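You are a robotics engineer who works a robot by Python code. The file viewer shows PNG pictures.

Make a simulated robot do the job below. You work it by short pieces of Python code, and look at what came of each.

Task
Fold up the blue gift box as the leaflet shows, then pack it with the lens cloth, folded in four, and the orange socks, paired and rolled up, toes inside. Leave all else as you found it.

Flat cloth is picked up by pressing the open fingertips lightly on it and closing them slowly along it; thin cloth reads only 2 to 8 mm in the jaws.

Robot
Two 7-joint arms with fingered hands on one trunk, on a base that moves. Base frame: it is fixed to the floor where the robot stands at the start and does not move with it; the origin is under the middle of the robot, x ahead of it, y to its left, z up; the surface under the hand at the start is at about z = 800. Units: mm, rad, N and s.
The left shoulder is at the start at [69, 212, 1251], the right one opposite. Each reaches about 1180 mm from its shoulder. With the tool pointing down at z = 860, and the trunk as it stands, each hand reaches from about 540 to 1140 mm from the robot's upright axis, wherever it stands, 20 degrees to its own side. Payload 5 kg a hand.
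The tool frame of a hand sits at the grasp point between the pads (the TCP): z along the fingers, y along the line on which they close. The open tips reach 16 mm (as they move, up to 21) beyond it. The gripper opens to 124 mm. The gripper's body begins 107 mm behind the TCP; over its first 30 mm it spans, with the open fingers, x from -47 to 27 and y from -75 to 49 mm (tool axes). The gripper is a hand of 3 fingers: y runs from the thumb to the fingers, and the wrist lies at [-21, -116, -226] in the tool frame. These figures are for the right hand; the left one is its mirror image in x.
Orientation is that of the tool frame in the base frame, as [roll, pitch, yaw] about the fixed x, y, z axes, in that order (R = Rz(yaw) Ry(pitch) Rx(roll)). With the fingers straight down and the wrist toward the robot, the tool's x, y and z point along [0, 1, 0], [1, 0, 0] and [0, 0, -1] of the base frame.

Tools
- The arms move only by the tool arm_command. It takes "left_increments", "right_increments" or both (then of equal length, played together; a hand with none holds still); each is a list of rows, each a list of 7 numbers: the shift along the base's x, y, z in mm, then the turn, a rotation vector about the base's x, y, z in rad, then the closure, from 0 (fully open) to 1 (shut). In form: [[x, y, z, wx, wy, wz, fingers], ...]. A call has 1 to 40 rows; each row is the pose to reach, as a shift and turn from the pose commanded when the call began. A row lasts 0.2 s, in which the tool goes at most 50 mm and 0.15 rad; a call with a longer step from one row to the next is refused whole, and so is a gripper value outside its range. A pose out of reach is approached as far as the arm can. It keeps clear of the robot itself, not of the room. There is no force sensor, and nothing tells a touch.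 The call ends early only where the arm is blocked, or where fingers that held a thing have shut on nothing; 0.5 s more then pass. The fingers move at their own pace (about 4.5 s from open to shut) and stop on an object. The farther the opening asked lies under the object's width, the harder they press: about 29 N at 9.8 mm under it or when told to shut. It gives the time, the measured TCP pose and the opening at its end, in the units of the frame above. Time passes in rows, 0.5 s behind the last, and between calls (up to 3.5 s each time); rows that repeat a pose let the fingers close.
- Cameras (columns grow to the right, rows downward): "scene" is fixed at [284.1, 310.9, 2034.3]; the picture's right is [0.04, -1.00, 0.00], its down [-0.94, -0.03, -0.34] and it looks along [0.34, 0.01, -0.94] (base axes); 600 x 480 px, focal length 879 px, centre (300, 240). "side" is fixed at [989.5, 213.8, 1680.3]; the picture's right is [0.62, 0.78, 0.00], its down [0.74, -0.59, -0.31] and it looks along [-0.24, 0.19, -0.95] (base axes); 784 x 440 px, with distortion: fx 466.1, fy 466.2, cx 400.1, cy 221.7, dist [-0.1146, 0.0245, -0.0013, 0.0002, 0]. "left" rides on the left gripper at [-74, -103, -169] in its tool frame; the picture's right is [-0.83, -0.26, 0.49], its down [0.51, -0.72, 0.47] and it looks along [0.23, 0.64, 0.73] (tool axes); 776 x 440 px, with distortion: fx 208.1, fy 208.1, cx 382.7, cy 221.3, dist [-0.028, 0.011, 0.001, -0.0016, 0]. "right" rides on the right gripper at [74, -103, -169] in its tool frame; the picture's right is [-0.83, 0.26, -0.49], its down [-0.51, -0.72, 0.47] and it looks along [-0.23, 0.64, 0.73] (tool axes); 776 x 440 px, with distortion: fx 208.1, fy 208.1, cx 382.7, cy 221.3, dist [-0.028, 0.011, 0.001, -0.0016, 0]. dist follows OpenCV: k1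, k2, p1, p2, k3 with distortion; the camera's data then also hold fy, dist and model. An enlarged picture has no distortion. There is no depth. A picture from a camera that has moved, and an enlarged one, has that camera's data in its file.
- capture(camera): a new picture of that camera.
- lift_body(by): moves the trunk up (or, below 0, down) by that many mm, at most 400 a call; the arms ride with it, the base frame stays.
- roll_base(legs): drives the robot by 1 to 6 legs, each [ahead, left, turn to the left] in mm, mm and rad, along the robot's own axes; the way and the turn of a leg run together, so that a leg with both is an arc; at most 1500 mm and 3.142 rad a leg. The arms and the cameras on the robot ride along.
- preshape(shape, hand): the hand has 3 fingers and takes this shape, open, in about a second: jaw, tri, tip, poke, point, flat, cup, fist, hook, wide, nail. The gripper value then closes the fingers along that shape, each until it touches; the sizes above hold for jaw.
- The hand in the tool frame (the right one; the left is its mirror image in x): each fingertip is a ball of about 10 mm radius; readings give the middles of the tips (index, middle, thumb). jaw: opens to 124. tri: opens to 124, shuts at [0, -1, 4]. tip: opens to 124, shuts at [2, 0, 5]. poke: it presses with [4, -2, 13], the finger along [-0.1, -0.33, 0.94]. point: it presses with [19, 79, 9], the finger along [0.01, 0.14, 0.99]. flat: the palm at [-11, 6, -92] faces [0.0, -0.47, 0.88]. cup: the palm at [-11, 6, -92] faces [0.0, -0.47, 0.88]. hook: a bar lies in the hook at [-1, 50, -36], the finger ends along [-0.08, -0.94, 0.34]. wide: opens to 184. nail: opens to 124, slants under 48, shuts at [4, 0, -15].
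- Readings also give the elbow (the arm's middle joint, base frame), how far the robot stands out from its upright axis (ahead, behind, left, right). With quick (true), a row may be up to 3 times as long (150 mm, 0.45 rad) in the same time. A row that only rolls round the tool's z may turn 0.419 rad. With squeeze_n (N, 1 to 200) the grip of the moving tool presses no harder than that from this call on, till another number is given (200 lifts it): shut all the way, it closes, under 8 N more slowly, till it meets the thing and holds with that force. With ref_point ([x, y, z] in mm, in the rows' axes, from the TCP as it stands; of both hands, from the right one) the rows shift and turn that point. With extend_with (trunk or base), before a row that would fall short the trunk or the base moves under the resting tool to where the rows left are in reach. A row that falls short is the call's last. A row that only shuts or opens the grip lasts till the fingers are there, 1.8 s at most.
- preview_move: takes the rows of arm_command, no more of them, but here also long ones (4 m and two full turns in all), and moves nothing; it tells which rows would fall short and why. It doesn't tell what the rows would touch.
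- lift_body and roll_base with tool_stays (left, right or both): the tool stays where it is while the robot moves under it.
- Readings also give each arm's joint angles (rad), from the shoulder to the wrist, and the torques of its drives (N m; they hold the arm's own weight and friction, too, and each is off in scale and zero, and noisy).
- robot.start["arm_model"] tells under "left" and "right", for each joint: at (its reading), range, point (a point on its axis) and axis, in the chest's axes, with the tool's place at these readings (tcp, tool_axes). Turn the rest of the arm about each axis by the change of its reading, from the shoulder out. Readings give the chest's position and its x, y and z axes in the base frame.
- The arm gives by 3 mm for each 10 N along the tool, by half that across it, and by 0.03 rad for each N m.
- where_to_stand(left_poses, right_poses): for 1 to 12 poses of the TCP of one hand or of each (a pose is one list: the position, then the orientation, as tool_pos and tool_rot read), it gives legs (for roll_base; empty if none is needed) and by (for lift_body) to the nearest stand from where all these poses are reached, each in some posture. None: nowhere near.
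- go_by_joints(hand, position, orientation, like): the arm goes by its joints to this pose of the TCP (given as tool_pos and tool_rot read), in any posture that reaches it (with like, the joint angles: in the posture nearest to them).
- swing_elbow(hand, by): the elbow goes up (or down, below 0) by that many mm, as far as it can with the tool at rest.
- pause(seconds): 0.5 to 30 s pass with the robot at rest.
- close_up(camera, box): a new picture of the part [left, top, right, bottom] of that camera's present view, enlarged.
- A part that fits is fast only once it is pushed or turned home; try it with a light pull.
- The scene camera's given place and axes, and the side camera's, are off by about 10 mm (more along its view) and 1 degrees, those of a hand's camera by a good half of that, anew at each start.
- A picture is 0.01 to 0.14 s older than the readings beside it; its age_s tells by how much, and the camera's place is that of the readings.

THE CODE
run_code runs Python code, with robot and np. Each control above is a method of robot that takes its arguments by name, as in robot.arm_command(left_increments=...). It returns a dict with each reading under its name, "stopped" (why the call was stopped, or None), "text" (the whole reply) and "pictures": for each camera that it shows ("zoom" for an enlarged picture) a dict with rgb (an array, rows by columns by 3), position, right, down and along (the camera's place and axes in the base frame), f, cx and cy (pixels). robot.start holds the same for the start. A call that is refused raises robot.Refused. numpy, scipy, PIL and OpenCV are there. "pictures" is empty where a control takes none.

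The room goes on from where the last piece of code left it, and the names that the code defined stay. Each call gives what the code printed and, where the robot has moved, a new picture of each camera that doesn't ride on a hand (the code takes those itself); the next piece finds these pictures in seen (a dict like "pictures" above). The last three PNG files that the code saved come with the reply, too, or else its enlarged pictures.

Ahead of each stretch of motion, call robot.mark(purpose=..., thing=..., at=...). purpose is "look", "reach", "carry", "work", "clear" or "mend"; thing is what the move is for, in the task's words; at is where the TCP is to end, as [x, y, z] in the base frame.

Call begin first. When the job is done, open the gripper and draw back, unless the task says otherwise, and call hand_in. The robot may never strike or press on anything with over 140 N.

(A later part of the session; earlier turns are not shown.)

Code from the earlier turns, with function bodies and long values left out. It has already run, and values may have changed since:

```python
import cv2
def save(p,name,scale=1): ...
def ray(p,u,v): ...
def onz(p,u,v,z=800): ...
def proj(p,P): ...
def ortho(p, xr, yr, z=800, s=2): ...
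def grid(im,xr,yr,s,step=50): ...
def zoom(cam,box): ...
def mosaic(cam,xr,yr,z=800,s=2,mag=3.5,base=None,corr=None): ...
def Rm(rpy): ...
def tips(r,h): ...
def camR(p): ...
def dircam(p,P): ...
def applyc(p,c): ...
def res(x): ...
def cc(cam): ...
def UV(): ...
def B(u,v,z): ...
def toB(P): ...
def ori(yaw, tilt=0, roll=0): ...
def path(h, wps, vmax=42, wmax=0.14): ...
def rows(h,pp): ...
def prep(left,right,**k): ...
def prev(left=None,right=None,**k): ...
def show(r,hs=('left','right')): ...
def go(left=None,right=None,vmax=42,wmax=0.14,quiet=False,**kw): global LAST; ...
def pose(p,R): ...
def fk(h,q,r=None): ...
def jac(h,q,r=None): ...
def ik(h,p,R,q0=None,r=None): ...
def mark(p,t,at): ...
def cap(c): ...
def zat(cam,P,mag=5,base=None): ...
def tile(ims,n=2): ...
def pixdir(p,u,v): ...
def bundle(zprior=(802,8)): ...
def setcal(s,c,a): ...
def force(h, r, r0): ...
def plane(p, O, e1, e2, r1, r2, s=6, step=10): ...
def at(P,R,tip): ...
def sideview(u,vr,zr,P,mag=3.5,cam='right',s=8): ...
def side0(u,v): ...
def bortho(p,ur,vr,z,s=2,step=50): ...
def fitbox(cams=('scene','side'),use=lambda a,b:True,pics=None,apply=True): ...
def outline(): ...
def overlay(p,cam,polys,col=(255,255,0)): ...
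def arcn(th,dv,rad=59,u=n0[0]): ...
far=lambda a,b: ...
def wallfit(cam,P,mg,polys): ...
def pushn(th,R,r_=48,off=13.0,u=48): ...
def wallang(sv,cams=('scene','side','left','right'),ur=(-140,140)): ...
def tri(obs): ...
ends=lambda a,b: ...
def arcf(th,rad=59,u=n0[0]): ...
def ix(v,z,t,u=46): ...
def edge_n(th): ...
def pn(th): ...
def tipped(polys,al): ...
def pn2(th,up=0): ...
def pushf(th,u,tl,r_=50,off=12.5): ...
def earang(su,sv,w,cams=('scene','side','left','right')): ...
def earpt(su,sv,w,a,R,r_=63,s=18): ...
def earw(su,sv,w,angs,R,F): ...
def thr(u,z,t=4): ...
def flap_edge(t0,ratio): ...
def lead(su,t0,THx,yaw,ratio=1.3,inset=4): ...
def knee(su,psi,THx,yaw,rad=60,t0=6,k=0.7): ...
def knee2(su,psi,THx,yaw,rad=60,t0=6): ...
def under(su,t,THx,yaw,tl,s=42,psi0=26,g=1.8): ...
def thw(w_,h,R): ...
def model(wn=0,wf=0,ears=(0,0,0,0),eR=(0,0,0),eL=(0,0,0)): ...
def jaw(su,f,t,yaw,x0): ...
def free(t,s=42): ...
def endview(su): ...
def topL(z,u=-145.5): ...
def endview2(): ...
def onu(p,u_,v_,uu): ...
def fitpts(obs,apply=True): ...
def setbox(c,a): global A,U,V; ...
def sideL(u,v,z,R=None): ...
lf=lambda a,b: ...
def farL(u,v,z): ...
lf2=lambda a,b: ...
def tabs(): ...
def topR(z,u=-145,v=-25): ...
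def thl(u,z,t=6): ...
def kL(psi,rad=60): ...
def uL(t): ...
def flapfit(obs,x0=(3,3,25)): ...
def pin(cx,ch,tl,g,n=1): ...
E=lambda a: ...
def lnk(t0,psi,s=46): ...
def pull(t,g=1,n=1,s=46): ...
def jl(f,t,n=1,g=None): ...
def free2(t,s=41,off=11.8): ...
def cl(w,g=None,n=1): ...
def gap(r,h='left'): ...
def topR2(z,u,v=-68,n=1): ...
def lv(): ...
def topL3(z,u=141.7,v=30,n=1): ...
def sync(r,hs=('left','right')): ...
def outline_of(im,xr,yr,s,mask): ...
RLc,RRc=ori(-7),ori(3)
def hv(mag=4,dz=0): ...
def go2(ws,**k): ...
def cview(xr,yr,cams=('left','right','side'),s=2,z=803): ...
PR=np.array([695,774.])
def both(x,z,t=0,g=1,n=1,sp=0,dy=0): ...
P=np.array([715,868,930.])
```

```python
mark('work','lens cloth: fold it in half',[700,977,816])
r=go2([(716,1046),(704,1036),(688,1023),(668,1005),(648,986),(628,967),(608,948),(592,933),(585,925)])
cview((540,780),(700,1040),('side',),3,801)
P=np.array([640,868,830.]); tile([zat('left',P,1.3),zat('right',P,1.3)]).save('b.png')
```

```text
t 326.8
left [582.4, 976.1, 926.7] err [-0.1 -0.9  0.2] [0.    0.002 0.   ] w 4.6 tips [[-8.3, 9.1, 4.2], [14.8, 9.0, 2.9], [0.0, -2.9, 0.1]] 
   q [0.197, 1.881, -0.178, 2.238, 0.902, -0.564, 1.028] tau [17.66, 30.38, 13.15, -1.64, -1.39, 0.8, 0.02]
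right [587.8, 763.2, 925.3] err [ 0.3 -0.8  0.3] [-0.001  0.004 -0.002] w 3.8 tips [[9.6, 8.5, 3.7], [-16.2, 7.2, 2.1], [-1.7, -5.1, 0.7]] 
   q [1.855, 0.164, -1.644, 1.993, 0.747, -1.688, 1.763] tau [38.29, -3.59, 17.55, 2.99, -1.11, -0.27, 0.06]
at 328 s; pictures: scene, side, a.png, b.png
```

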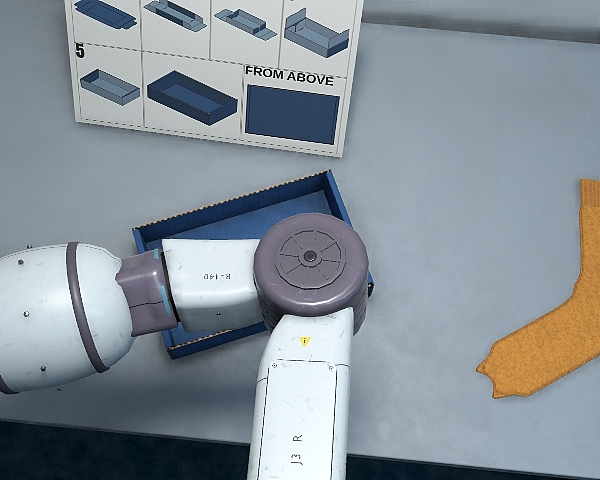

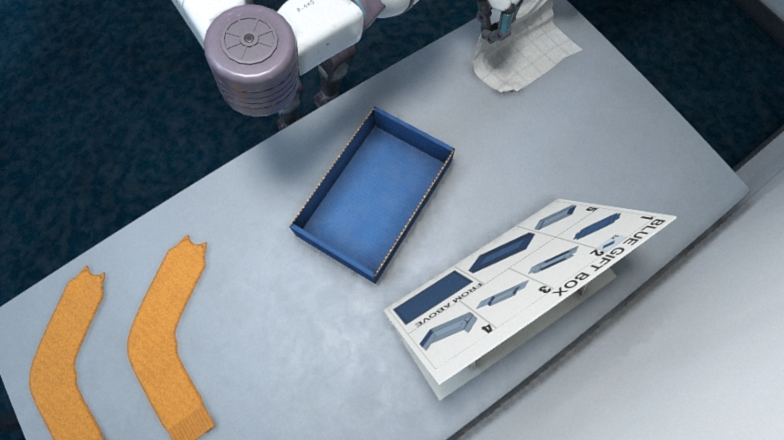

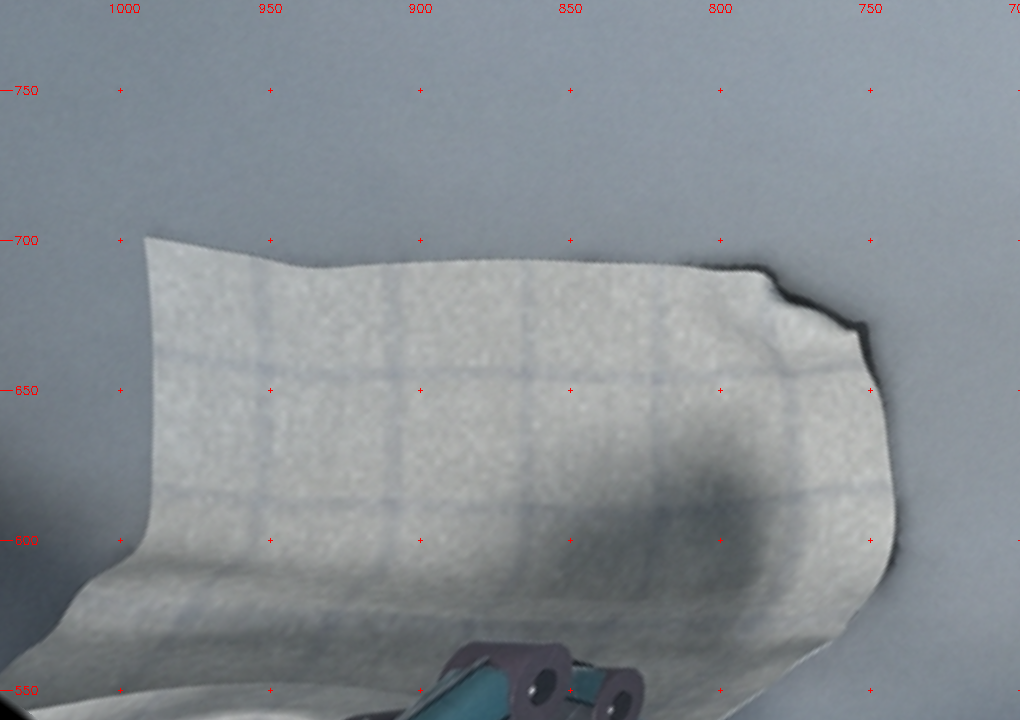

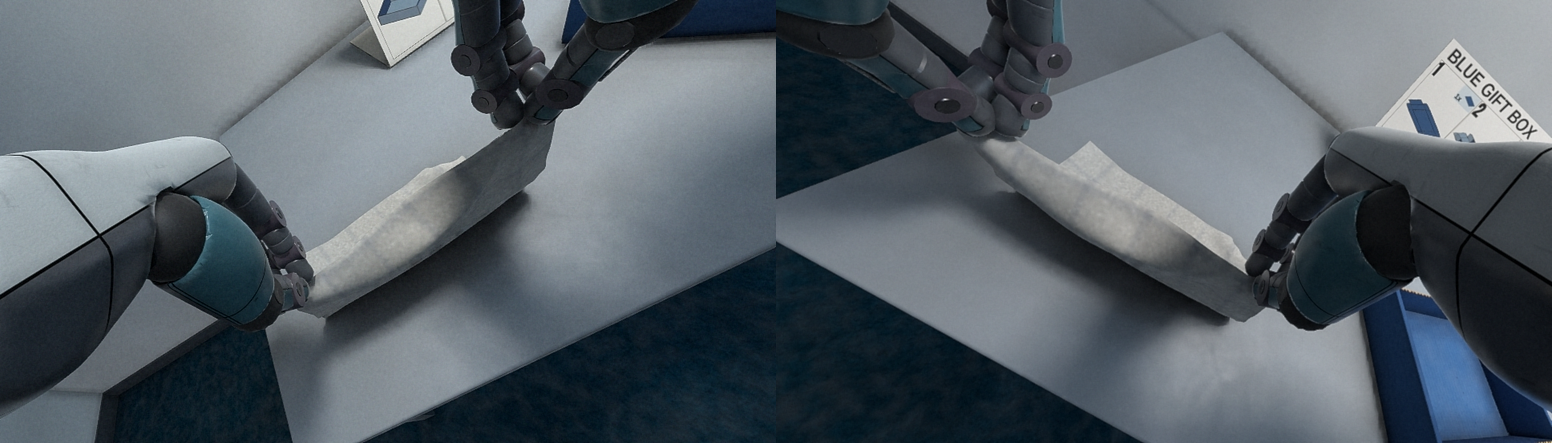

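```python
def both(x,z,t=0,g=1,n=1,k=1):
    return ([x+3-5.5*(1-k),977-1.5*k,z+1.5],ori(-7,t),g,n),([x-3+5.5*(1-k),764-5*k,z],ori(3,t),g,n)
r=go2([(587,908,0,1,1,.1),(598,890,0,1,1,.3),(618,870,0,1,1,.6),(638,850,0,1,1,.8),(653,833),(660,822),(662,814.5,0,1,2)])
cview((540,780),(700,1040),('side',),3,803)
P=np.array([640,868,805.]); tile([zat('left',P,1.3),zat('right',P,1.3)]).save('b.png')
```

```text
t 333.6
left [665.2, 974.3, 817.2] err [ 0.2 -1.2  1.2] [0.    0.002 0.   ] w 4.6 tips [[-8.3, 9.1, 4.2], [14.8, 9.0, 2.9], [0.0, -2.9, 0.1]] 
   q [-0.553, 1.995, 0.36, 1.974, 0.635, -0.442, 1.312] tau [25.13, 14.38, 11.19, -1.24, -1.42, 0.21, 0.07]
right [659.9, 757.3, 815.2] err [ 0.9 -1.7  0.7] [ 0.002 -0.003 -0.   ] w 3.8 tips [[9.6, 8.5, 3.7], [-15.7, 8.3, 2.0], [-1.7, -5.1, 0.7]] 
   q [1.766, 0.178, -1.754, 1.78, 0.616, -1.461, 1.698] tau [40.1, -3.22, 17.12, 4.79, -1.11, -0.22, 0.04]
at 334 s; pictures: scene, side, a.png, b.png
```

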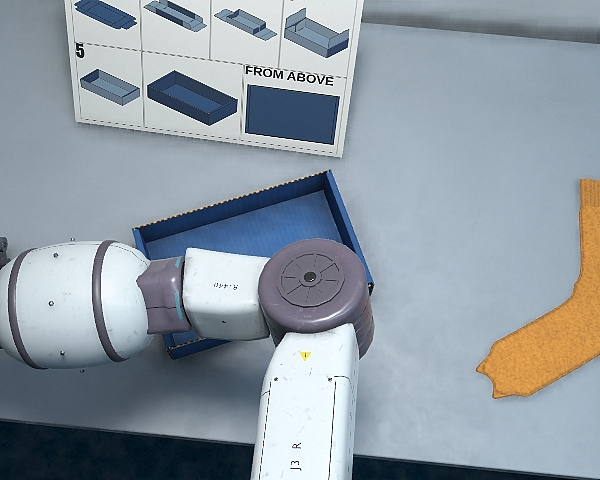

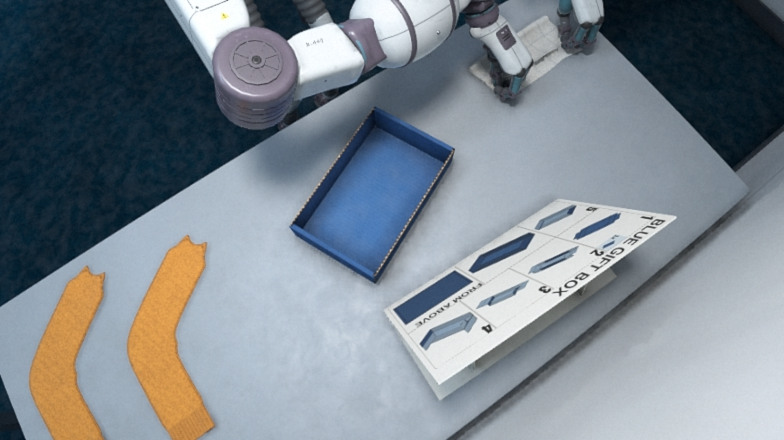

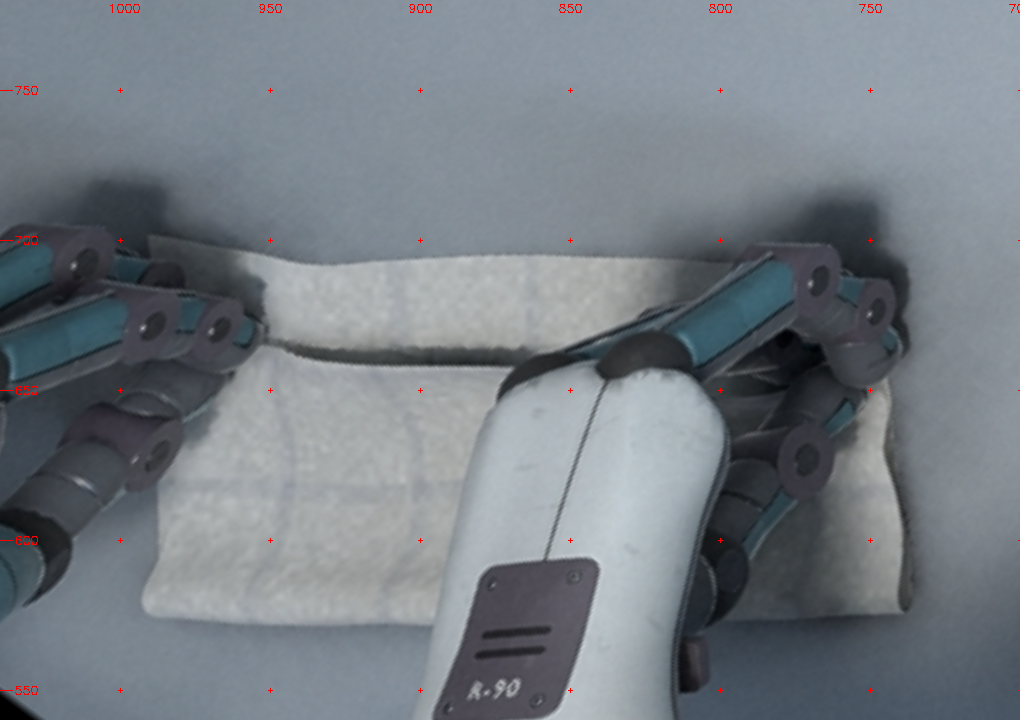

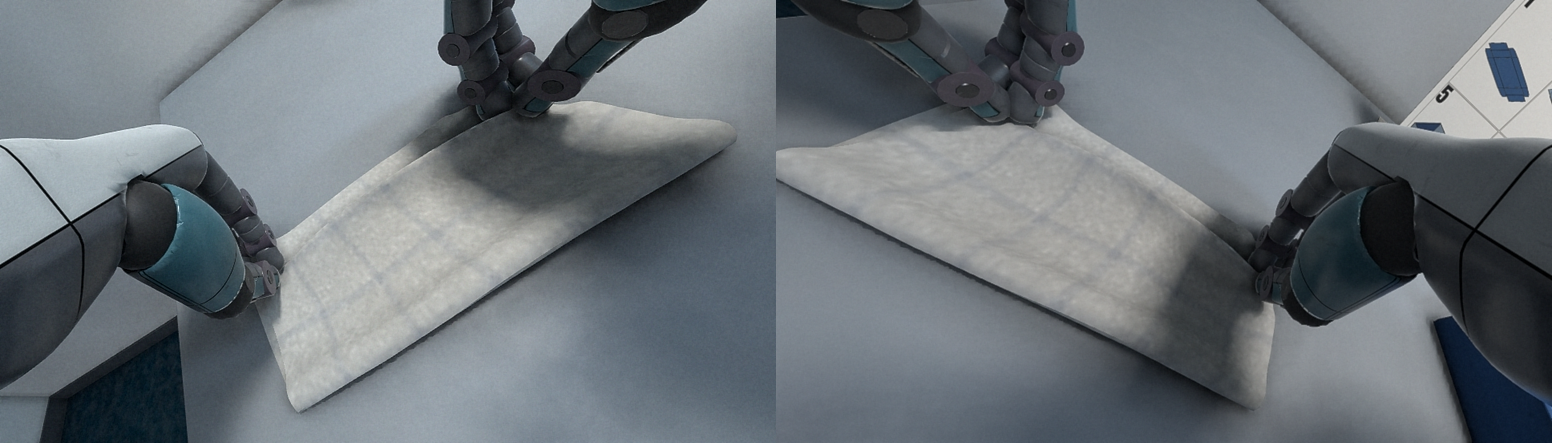

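```python
import inspect
cview((540,760),(700,1030))
```

```text
at 334 s; pictures: a.png
```

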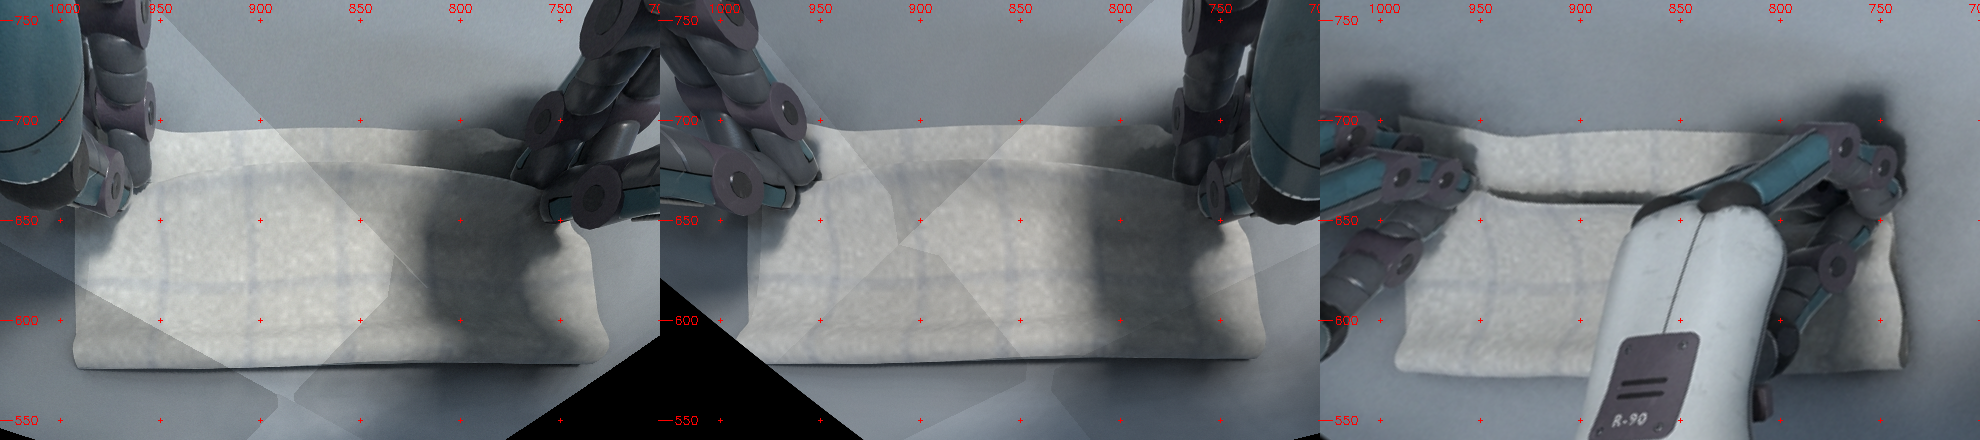

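```python
mark('work','lens cloth: first fold, bring the edges together',[691,976,816])
r=go2([(668,819,0,1,1),(680,820,0,1,1),(688,816.5,0,1,1)])
cview((540,760),(700,1030))
hv(4).save('b.png')
```

```text
t 334.9
left [691.0, 974.4, 818.4] err [ 0.  -1.1  0.4] [0.    0.002 0.   ] w 4.6 tips [[-8.3, 9.1, 4.2], [14.8, 9.0, 2.9], [0.0, -2.9, 0.1]] 
   q [-0.581, 2.053, 0.379, 1.916, 0.674, -0.407, 1.319] tau [27.65, 12.85, 12.39, -2.41, -1.26, 0.38, 0.11]
right [685.7, 758.3, 817.3] err [ 0.7 -0.7  0.8] [ 0.    -0.002 -0.   ] w 3.8 tips [[9.6, 8.5, 3.7], [-15.7, 8.3, 2.0], [-1.7, -5.1, 0.7]] 
   q [1.768, 0.176, -1.735, 1.724, 0.628, -1.426, 1.651] tau [40.22, -3.54, 17.16, 4.29, -1.18, 0.09, 0.0]
at 335 s; pictures: scene, side, a.png, b.png
```

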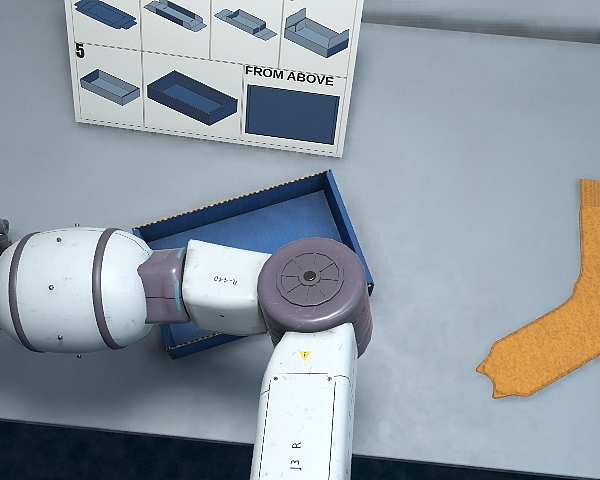

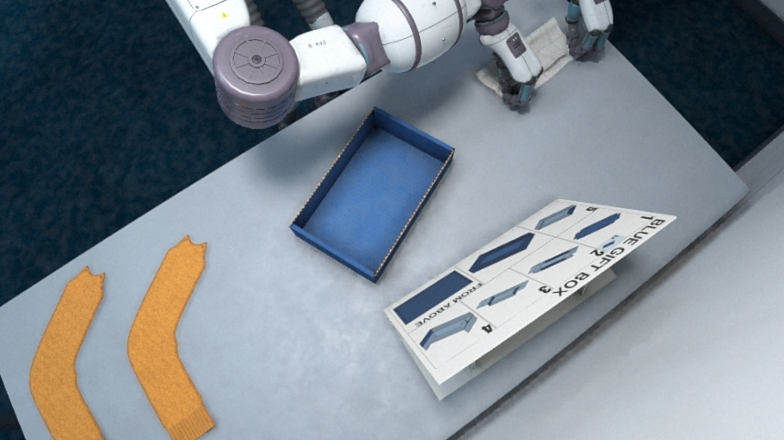

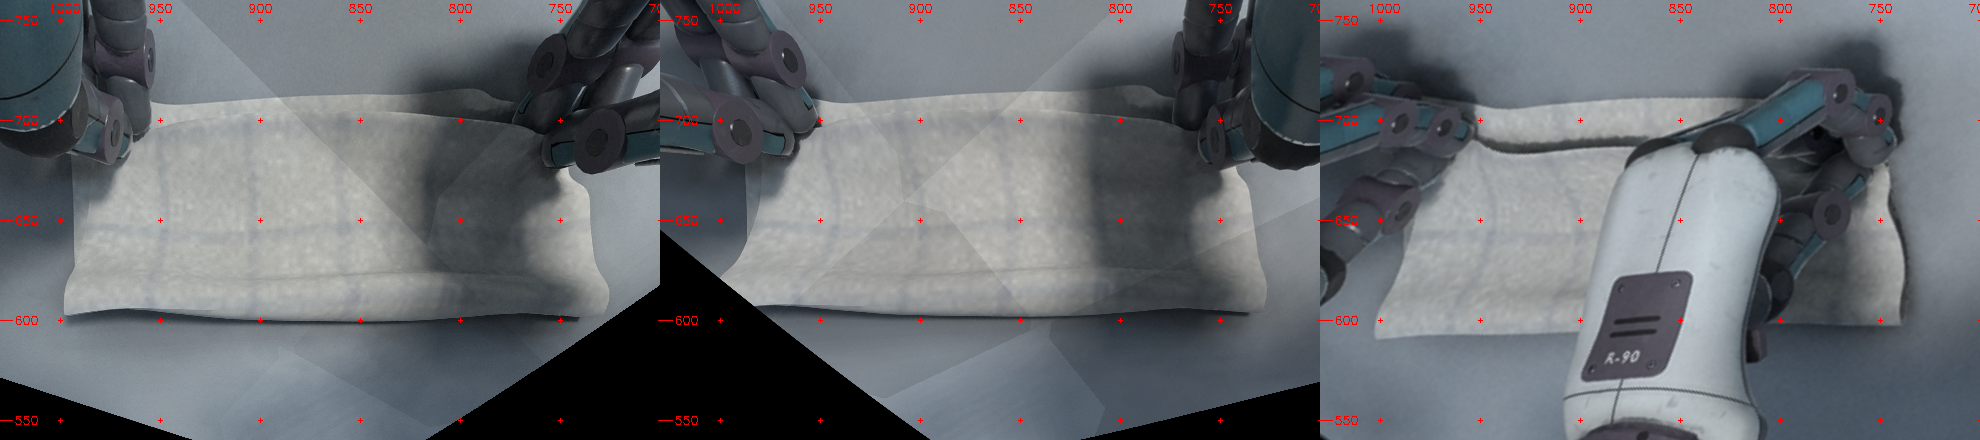

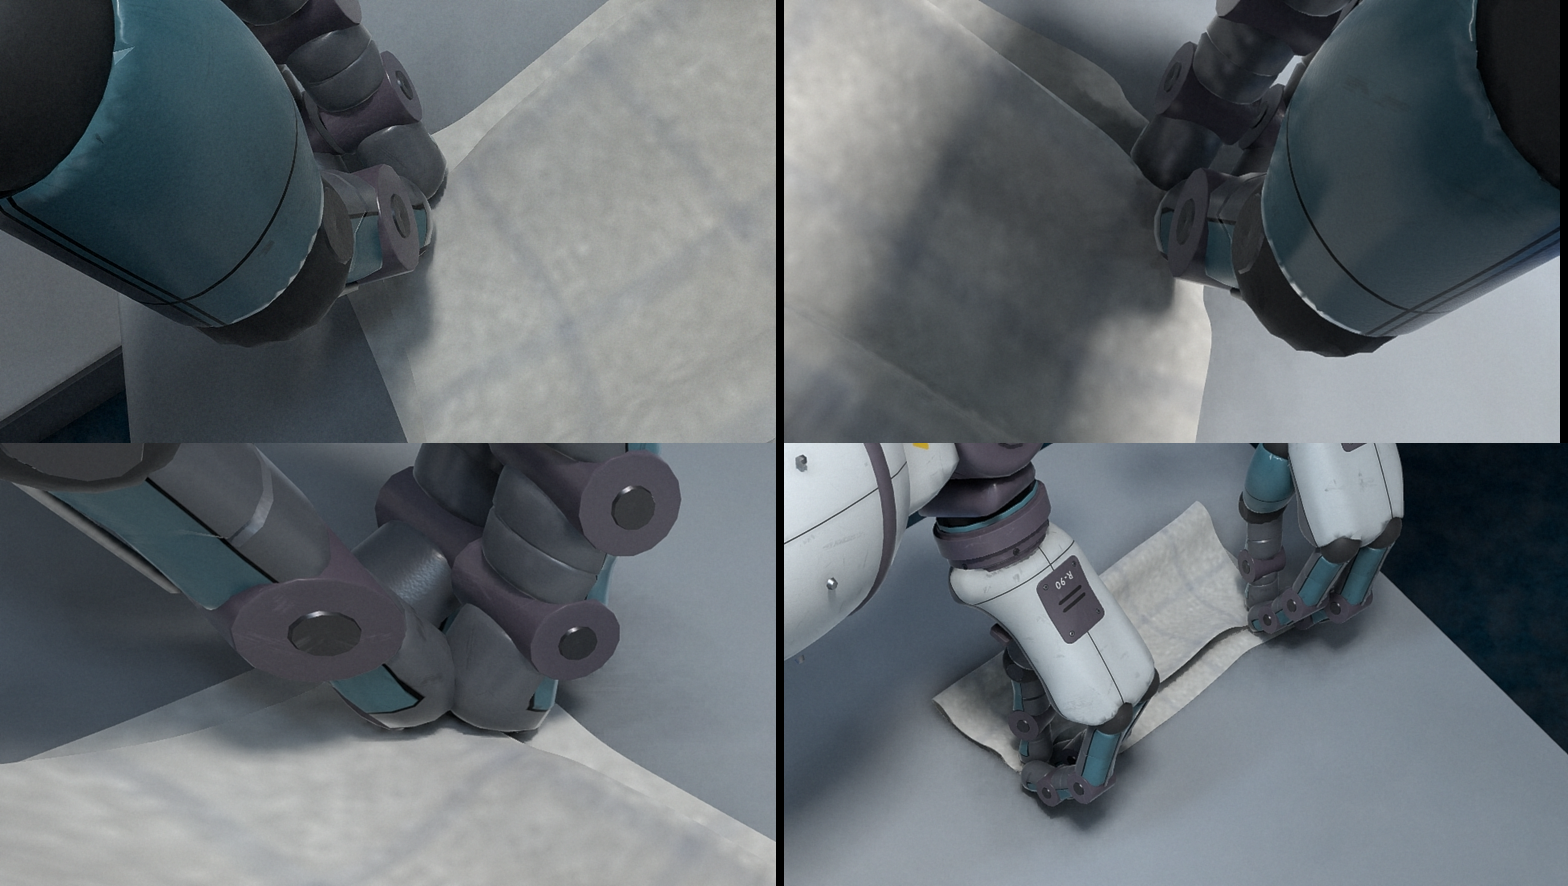

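```python
tile([zat('side',[640,745,808],6),zat('side',[630,990,808],6),zat('left',[620,750,808],6),zat('right',[620,980,808],6),zat('left',[620,985,808],4),zat('right',[620,745,808],4)]).save('a.png')
```

```text
at 335 s; pictures: a.png
```

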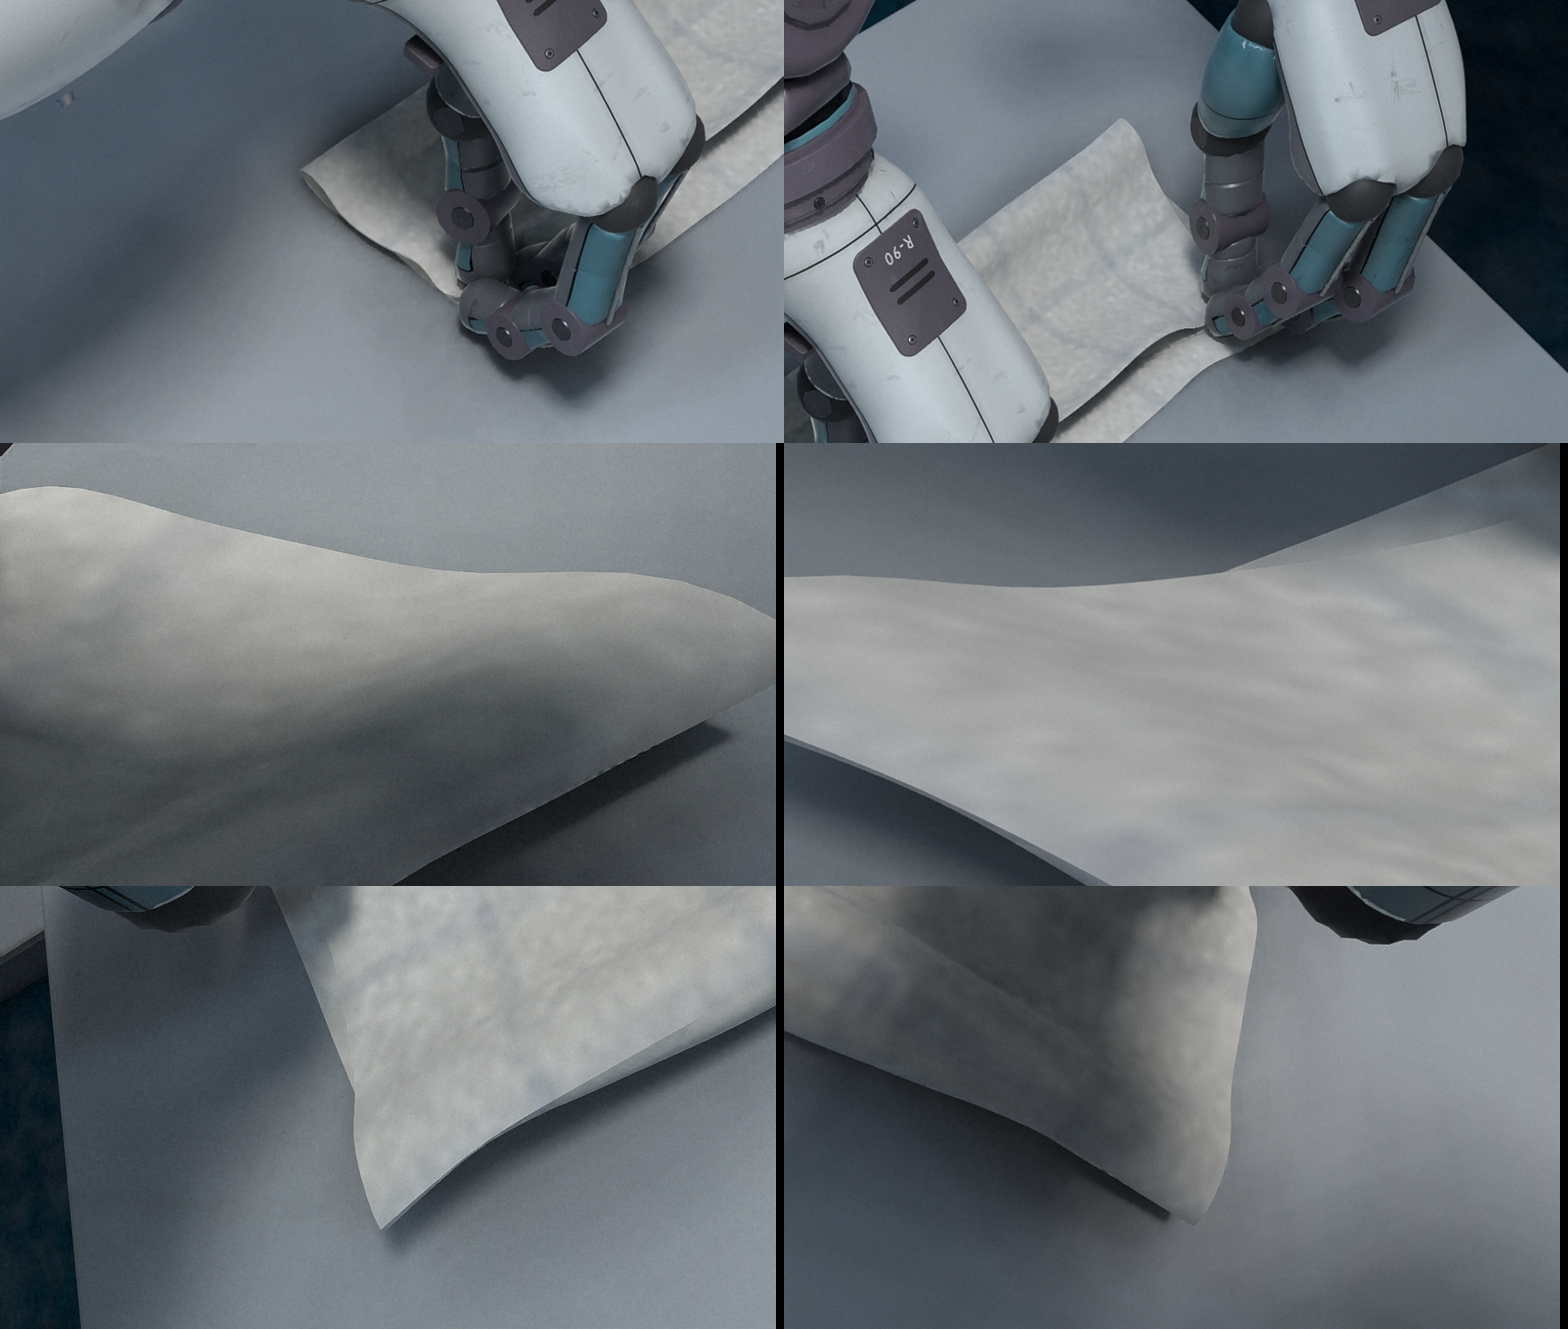

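```python
def up(p,box,k=4):
    im=np.asarray(p['rgb'])[box[1]:box[3],box[0]:box[2]].astype(float)
    lo,hi=np.percentile(im,0.5),np.percentile(im,99.5); im=np.clip((im-lo)/(hi-lo),0,1)**0.7*255
    return cv2.resize(im.astype(np.uint8),None,fx=k,fy=k,interpolation=cv2.INTER_CUBIC)
p1=zat('side',[640,745,808],6); p2=zat('side',[630,990,808],6); p3=zat('left',[605,960,808],6); p4=zat('right',[605,790,808],6); p5=zat('right',[600,985,808],6); p6=zat('left',[600,750,808],6)
tile([up(p1,(280,130,500,340),4),up(p2,(280,90,500,300),4)]).save('a.png')
tile([up(p,(0,0,776,440),1) for p in (p3,p4,p5,p6)]).save('b.png')
```

```text
at 335 s; pictures: a.png, b.png
```

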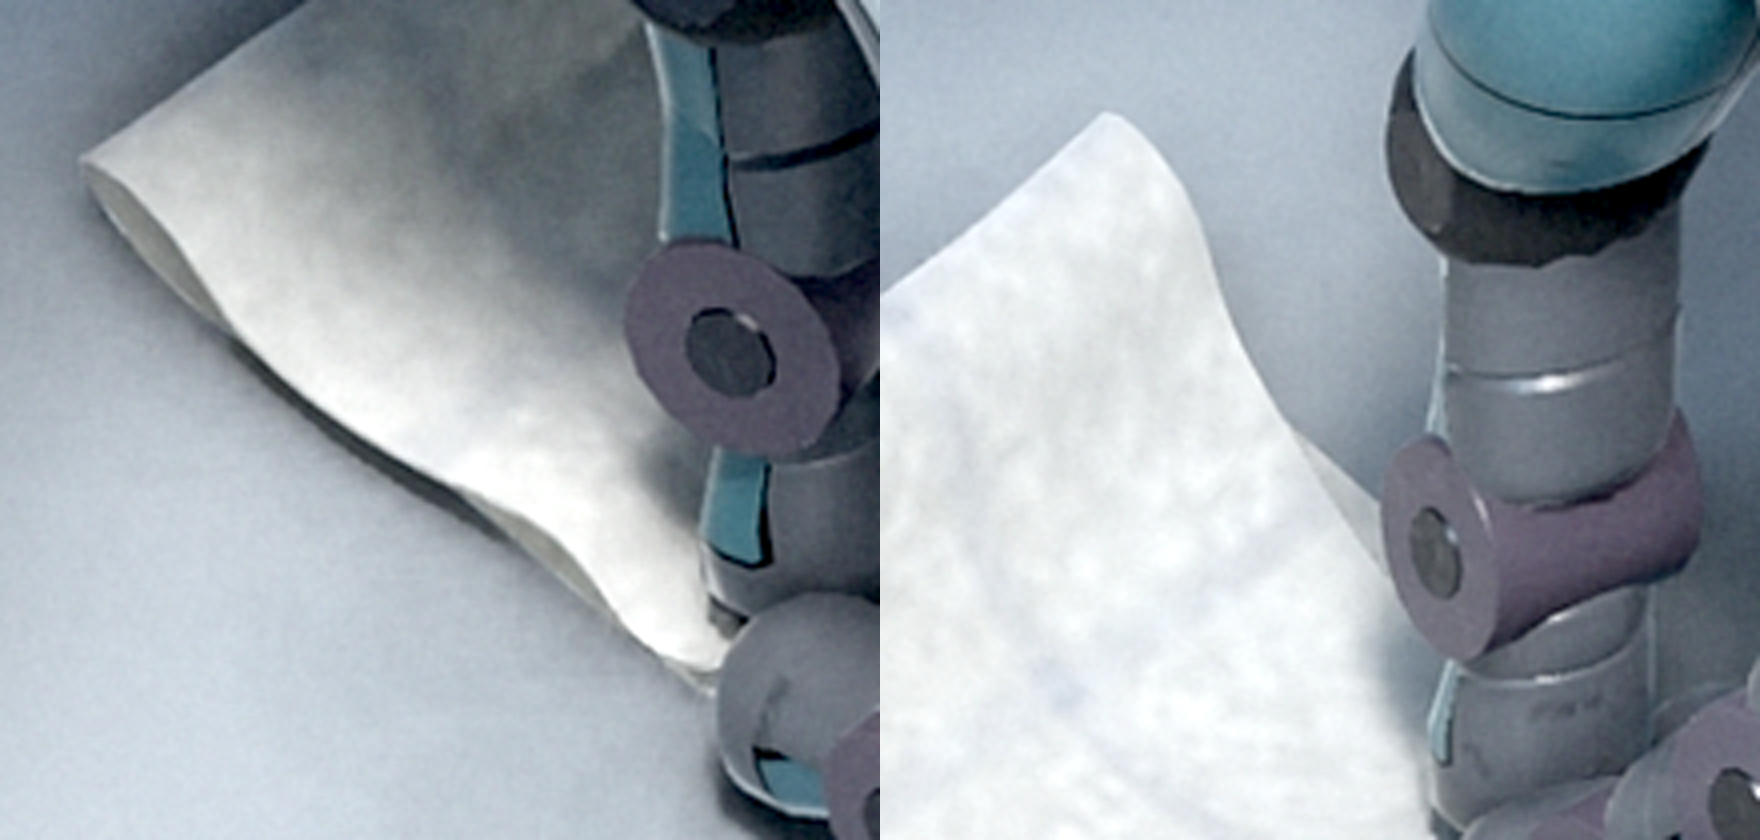

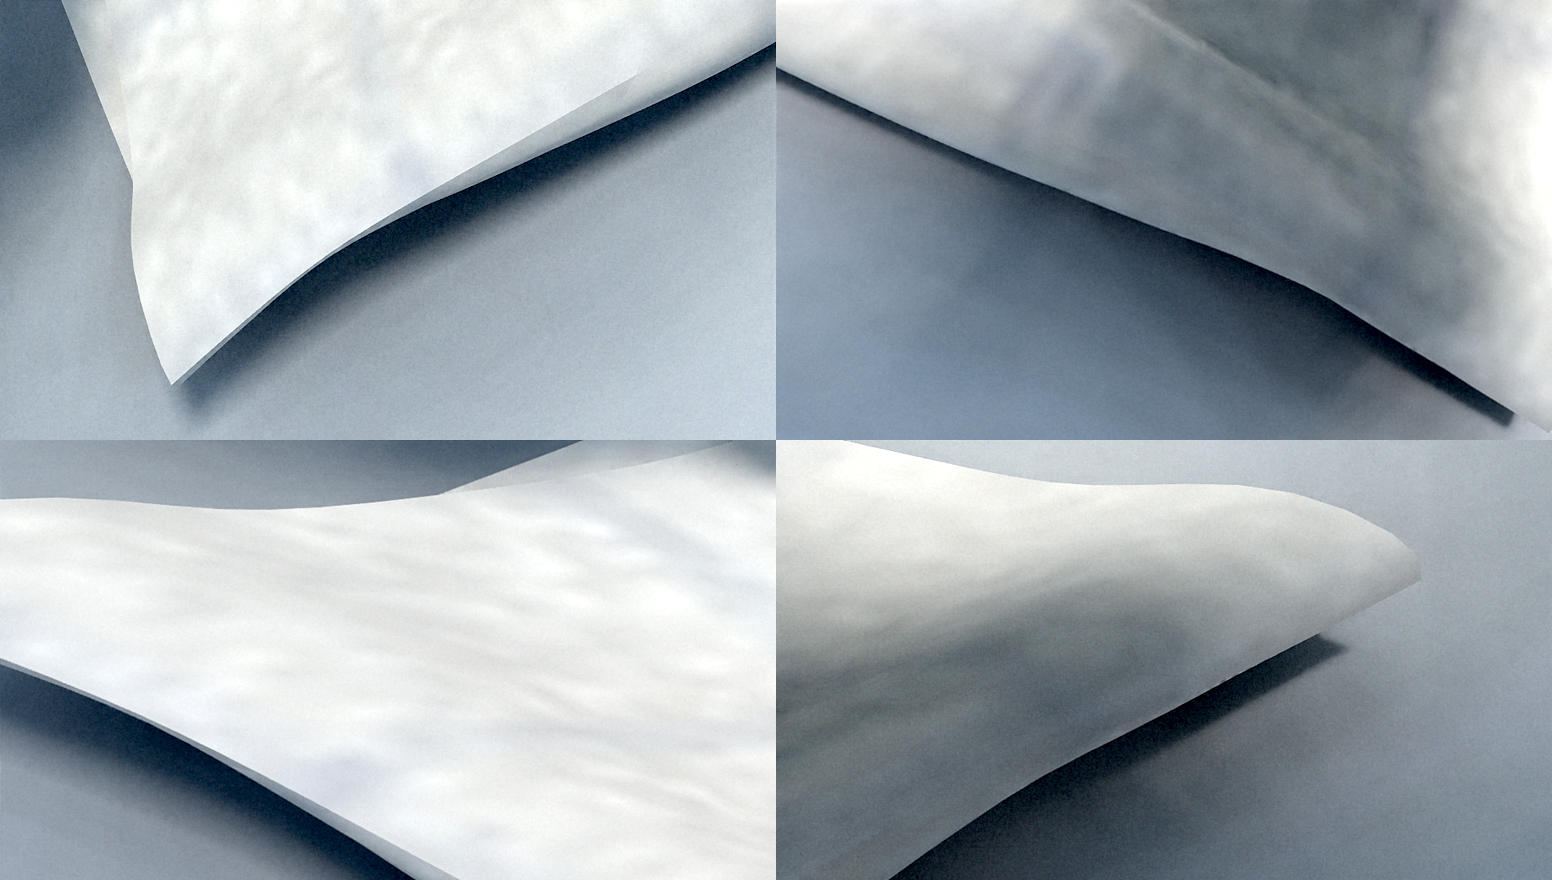

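```python
p1=zat('side',[692,900,815],6); p3=zat('left',[692,800,815],6); p4=zat('right',[692,930,815],6)
tile([up(p1,(250,110,510,330),4)],1).save('a.png')
tile([up(p,(0,0,776,440),1) for p in (p3,p4,zat('left',[692,940,815],6),zat('right',[692,790,815],6))]).save('b.png')
```

```text
at 335 s; pictures: a.png, b.png
```

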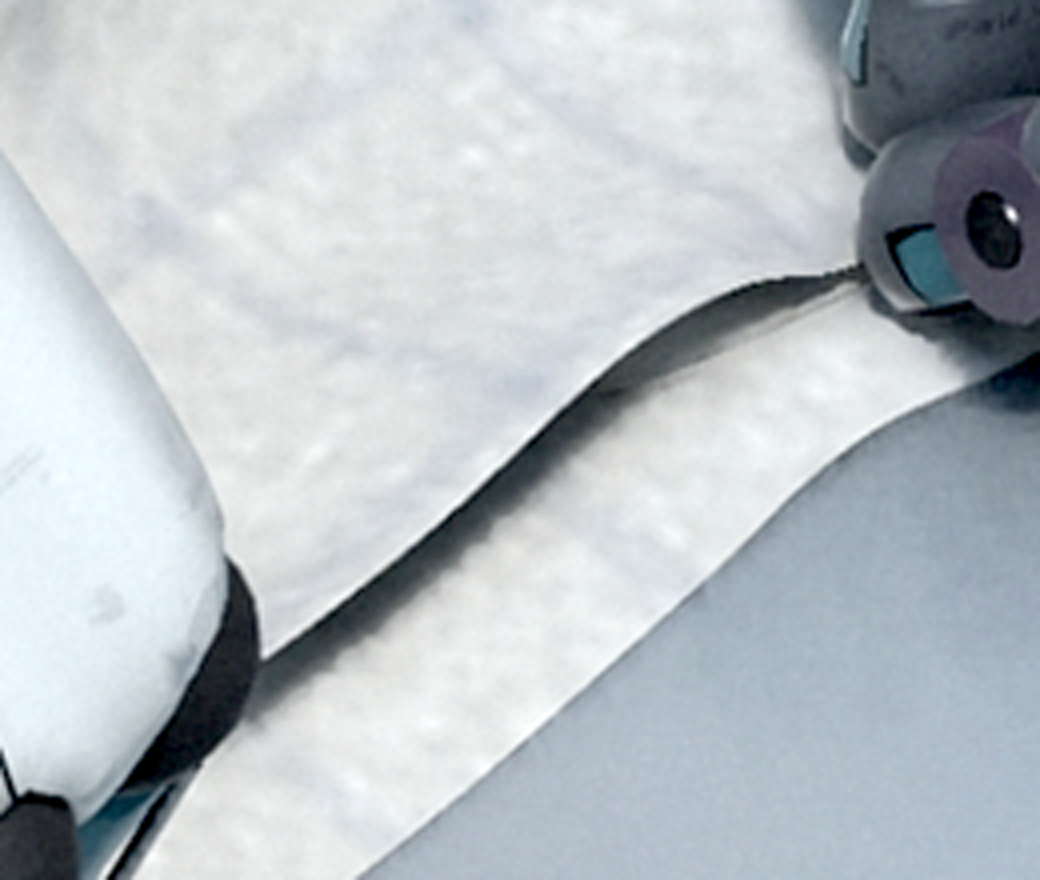

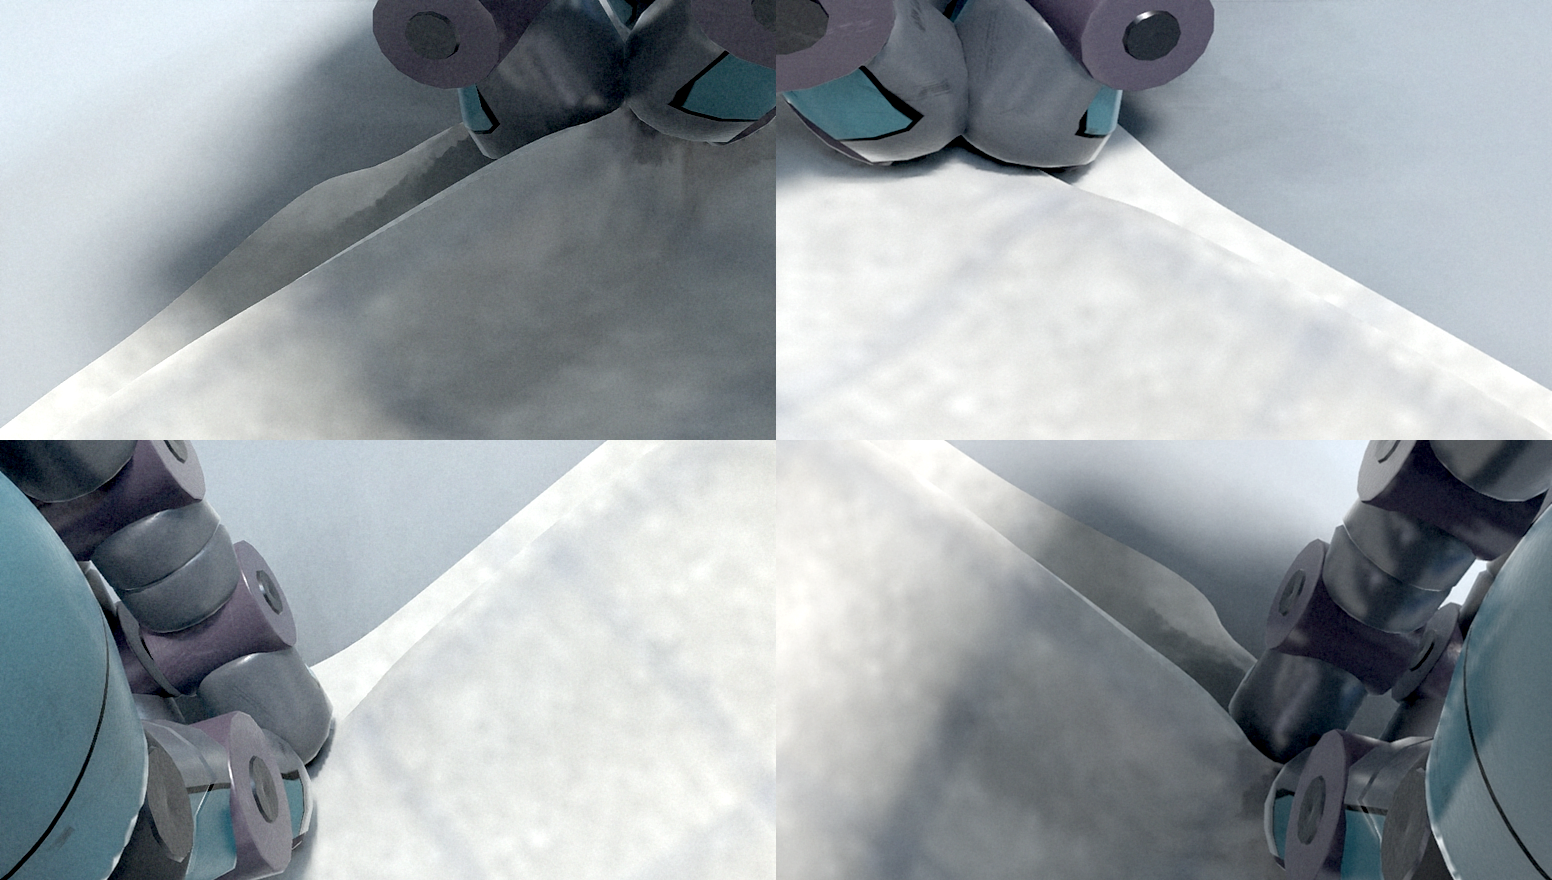

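```python
mark('mend','lens cloth: let the turned-under hem swing out',[691,975,840])
r=go2([(688,838,10,1,3)])
p1=zat('side',[692,900,825],6)
tile([up(p1,(200,60,560,380),3)],1).save('b.png')
tile([zat('left',[692,800,825],4),zat('right',[692,930,825],4),zat('left',[692,930,825],4),zat('right',[692,800,825],4)]).save('c.png')
cview((560,780),(700,1030))
```

```text
t 336.0
left [691.3, 974.8, 839.5] err [ 0.3 -0.7  0. ] [ 0.003  0.006 -0.002] w 4.6 tips [[-8.3, 9.1, 4.2], [14.8, 9.0, 2.9], [0.0, -2.9, 0.1]] 
   q [-0.653, 1.871, 0.536, 1.995, 0.391, -0.469, 1.407] tau [23.98, 12.8, 13.9, -0.23, -1.65, 0.39, 0.07]
right [685.4, 758.1, 838.9] err [ 0.4 -0.9  0.9] [ 0.002 -0.001  0.002] w 3.8 tips [[9.6, 8.5, 3.7], [-16.0, 7.4, 1.9], [-1.7, -5.1, 0.7]] 
   q [1.798, 0.176, -1.789, 1.81, 0.461, -1.491, 1.758] tau [39.74, -3.43, 17.74, 4.82, -1.4, -0.23, -0.05]
at 337 s; pictures: scene, side, b.png, c.png, a.png
```

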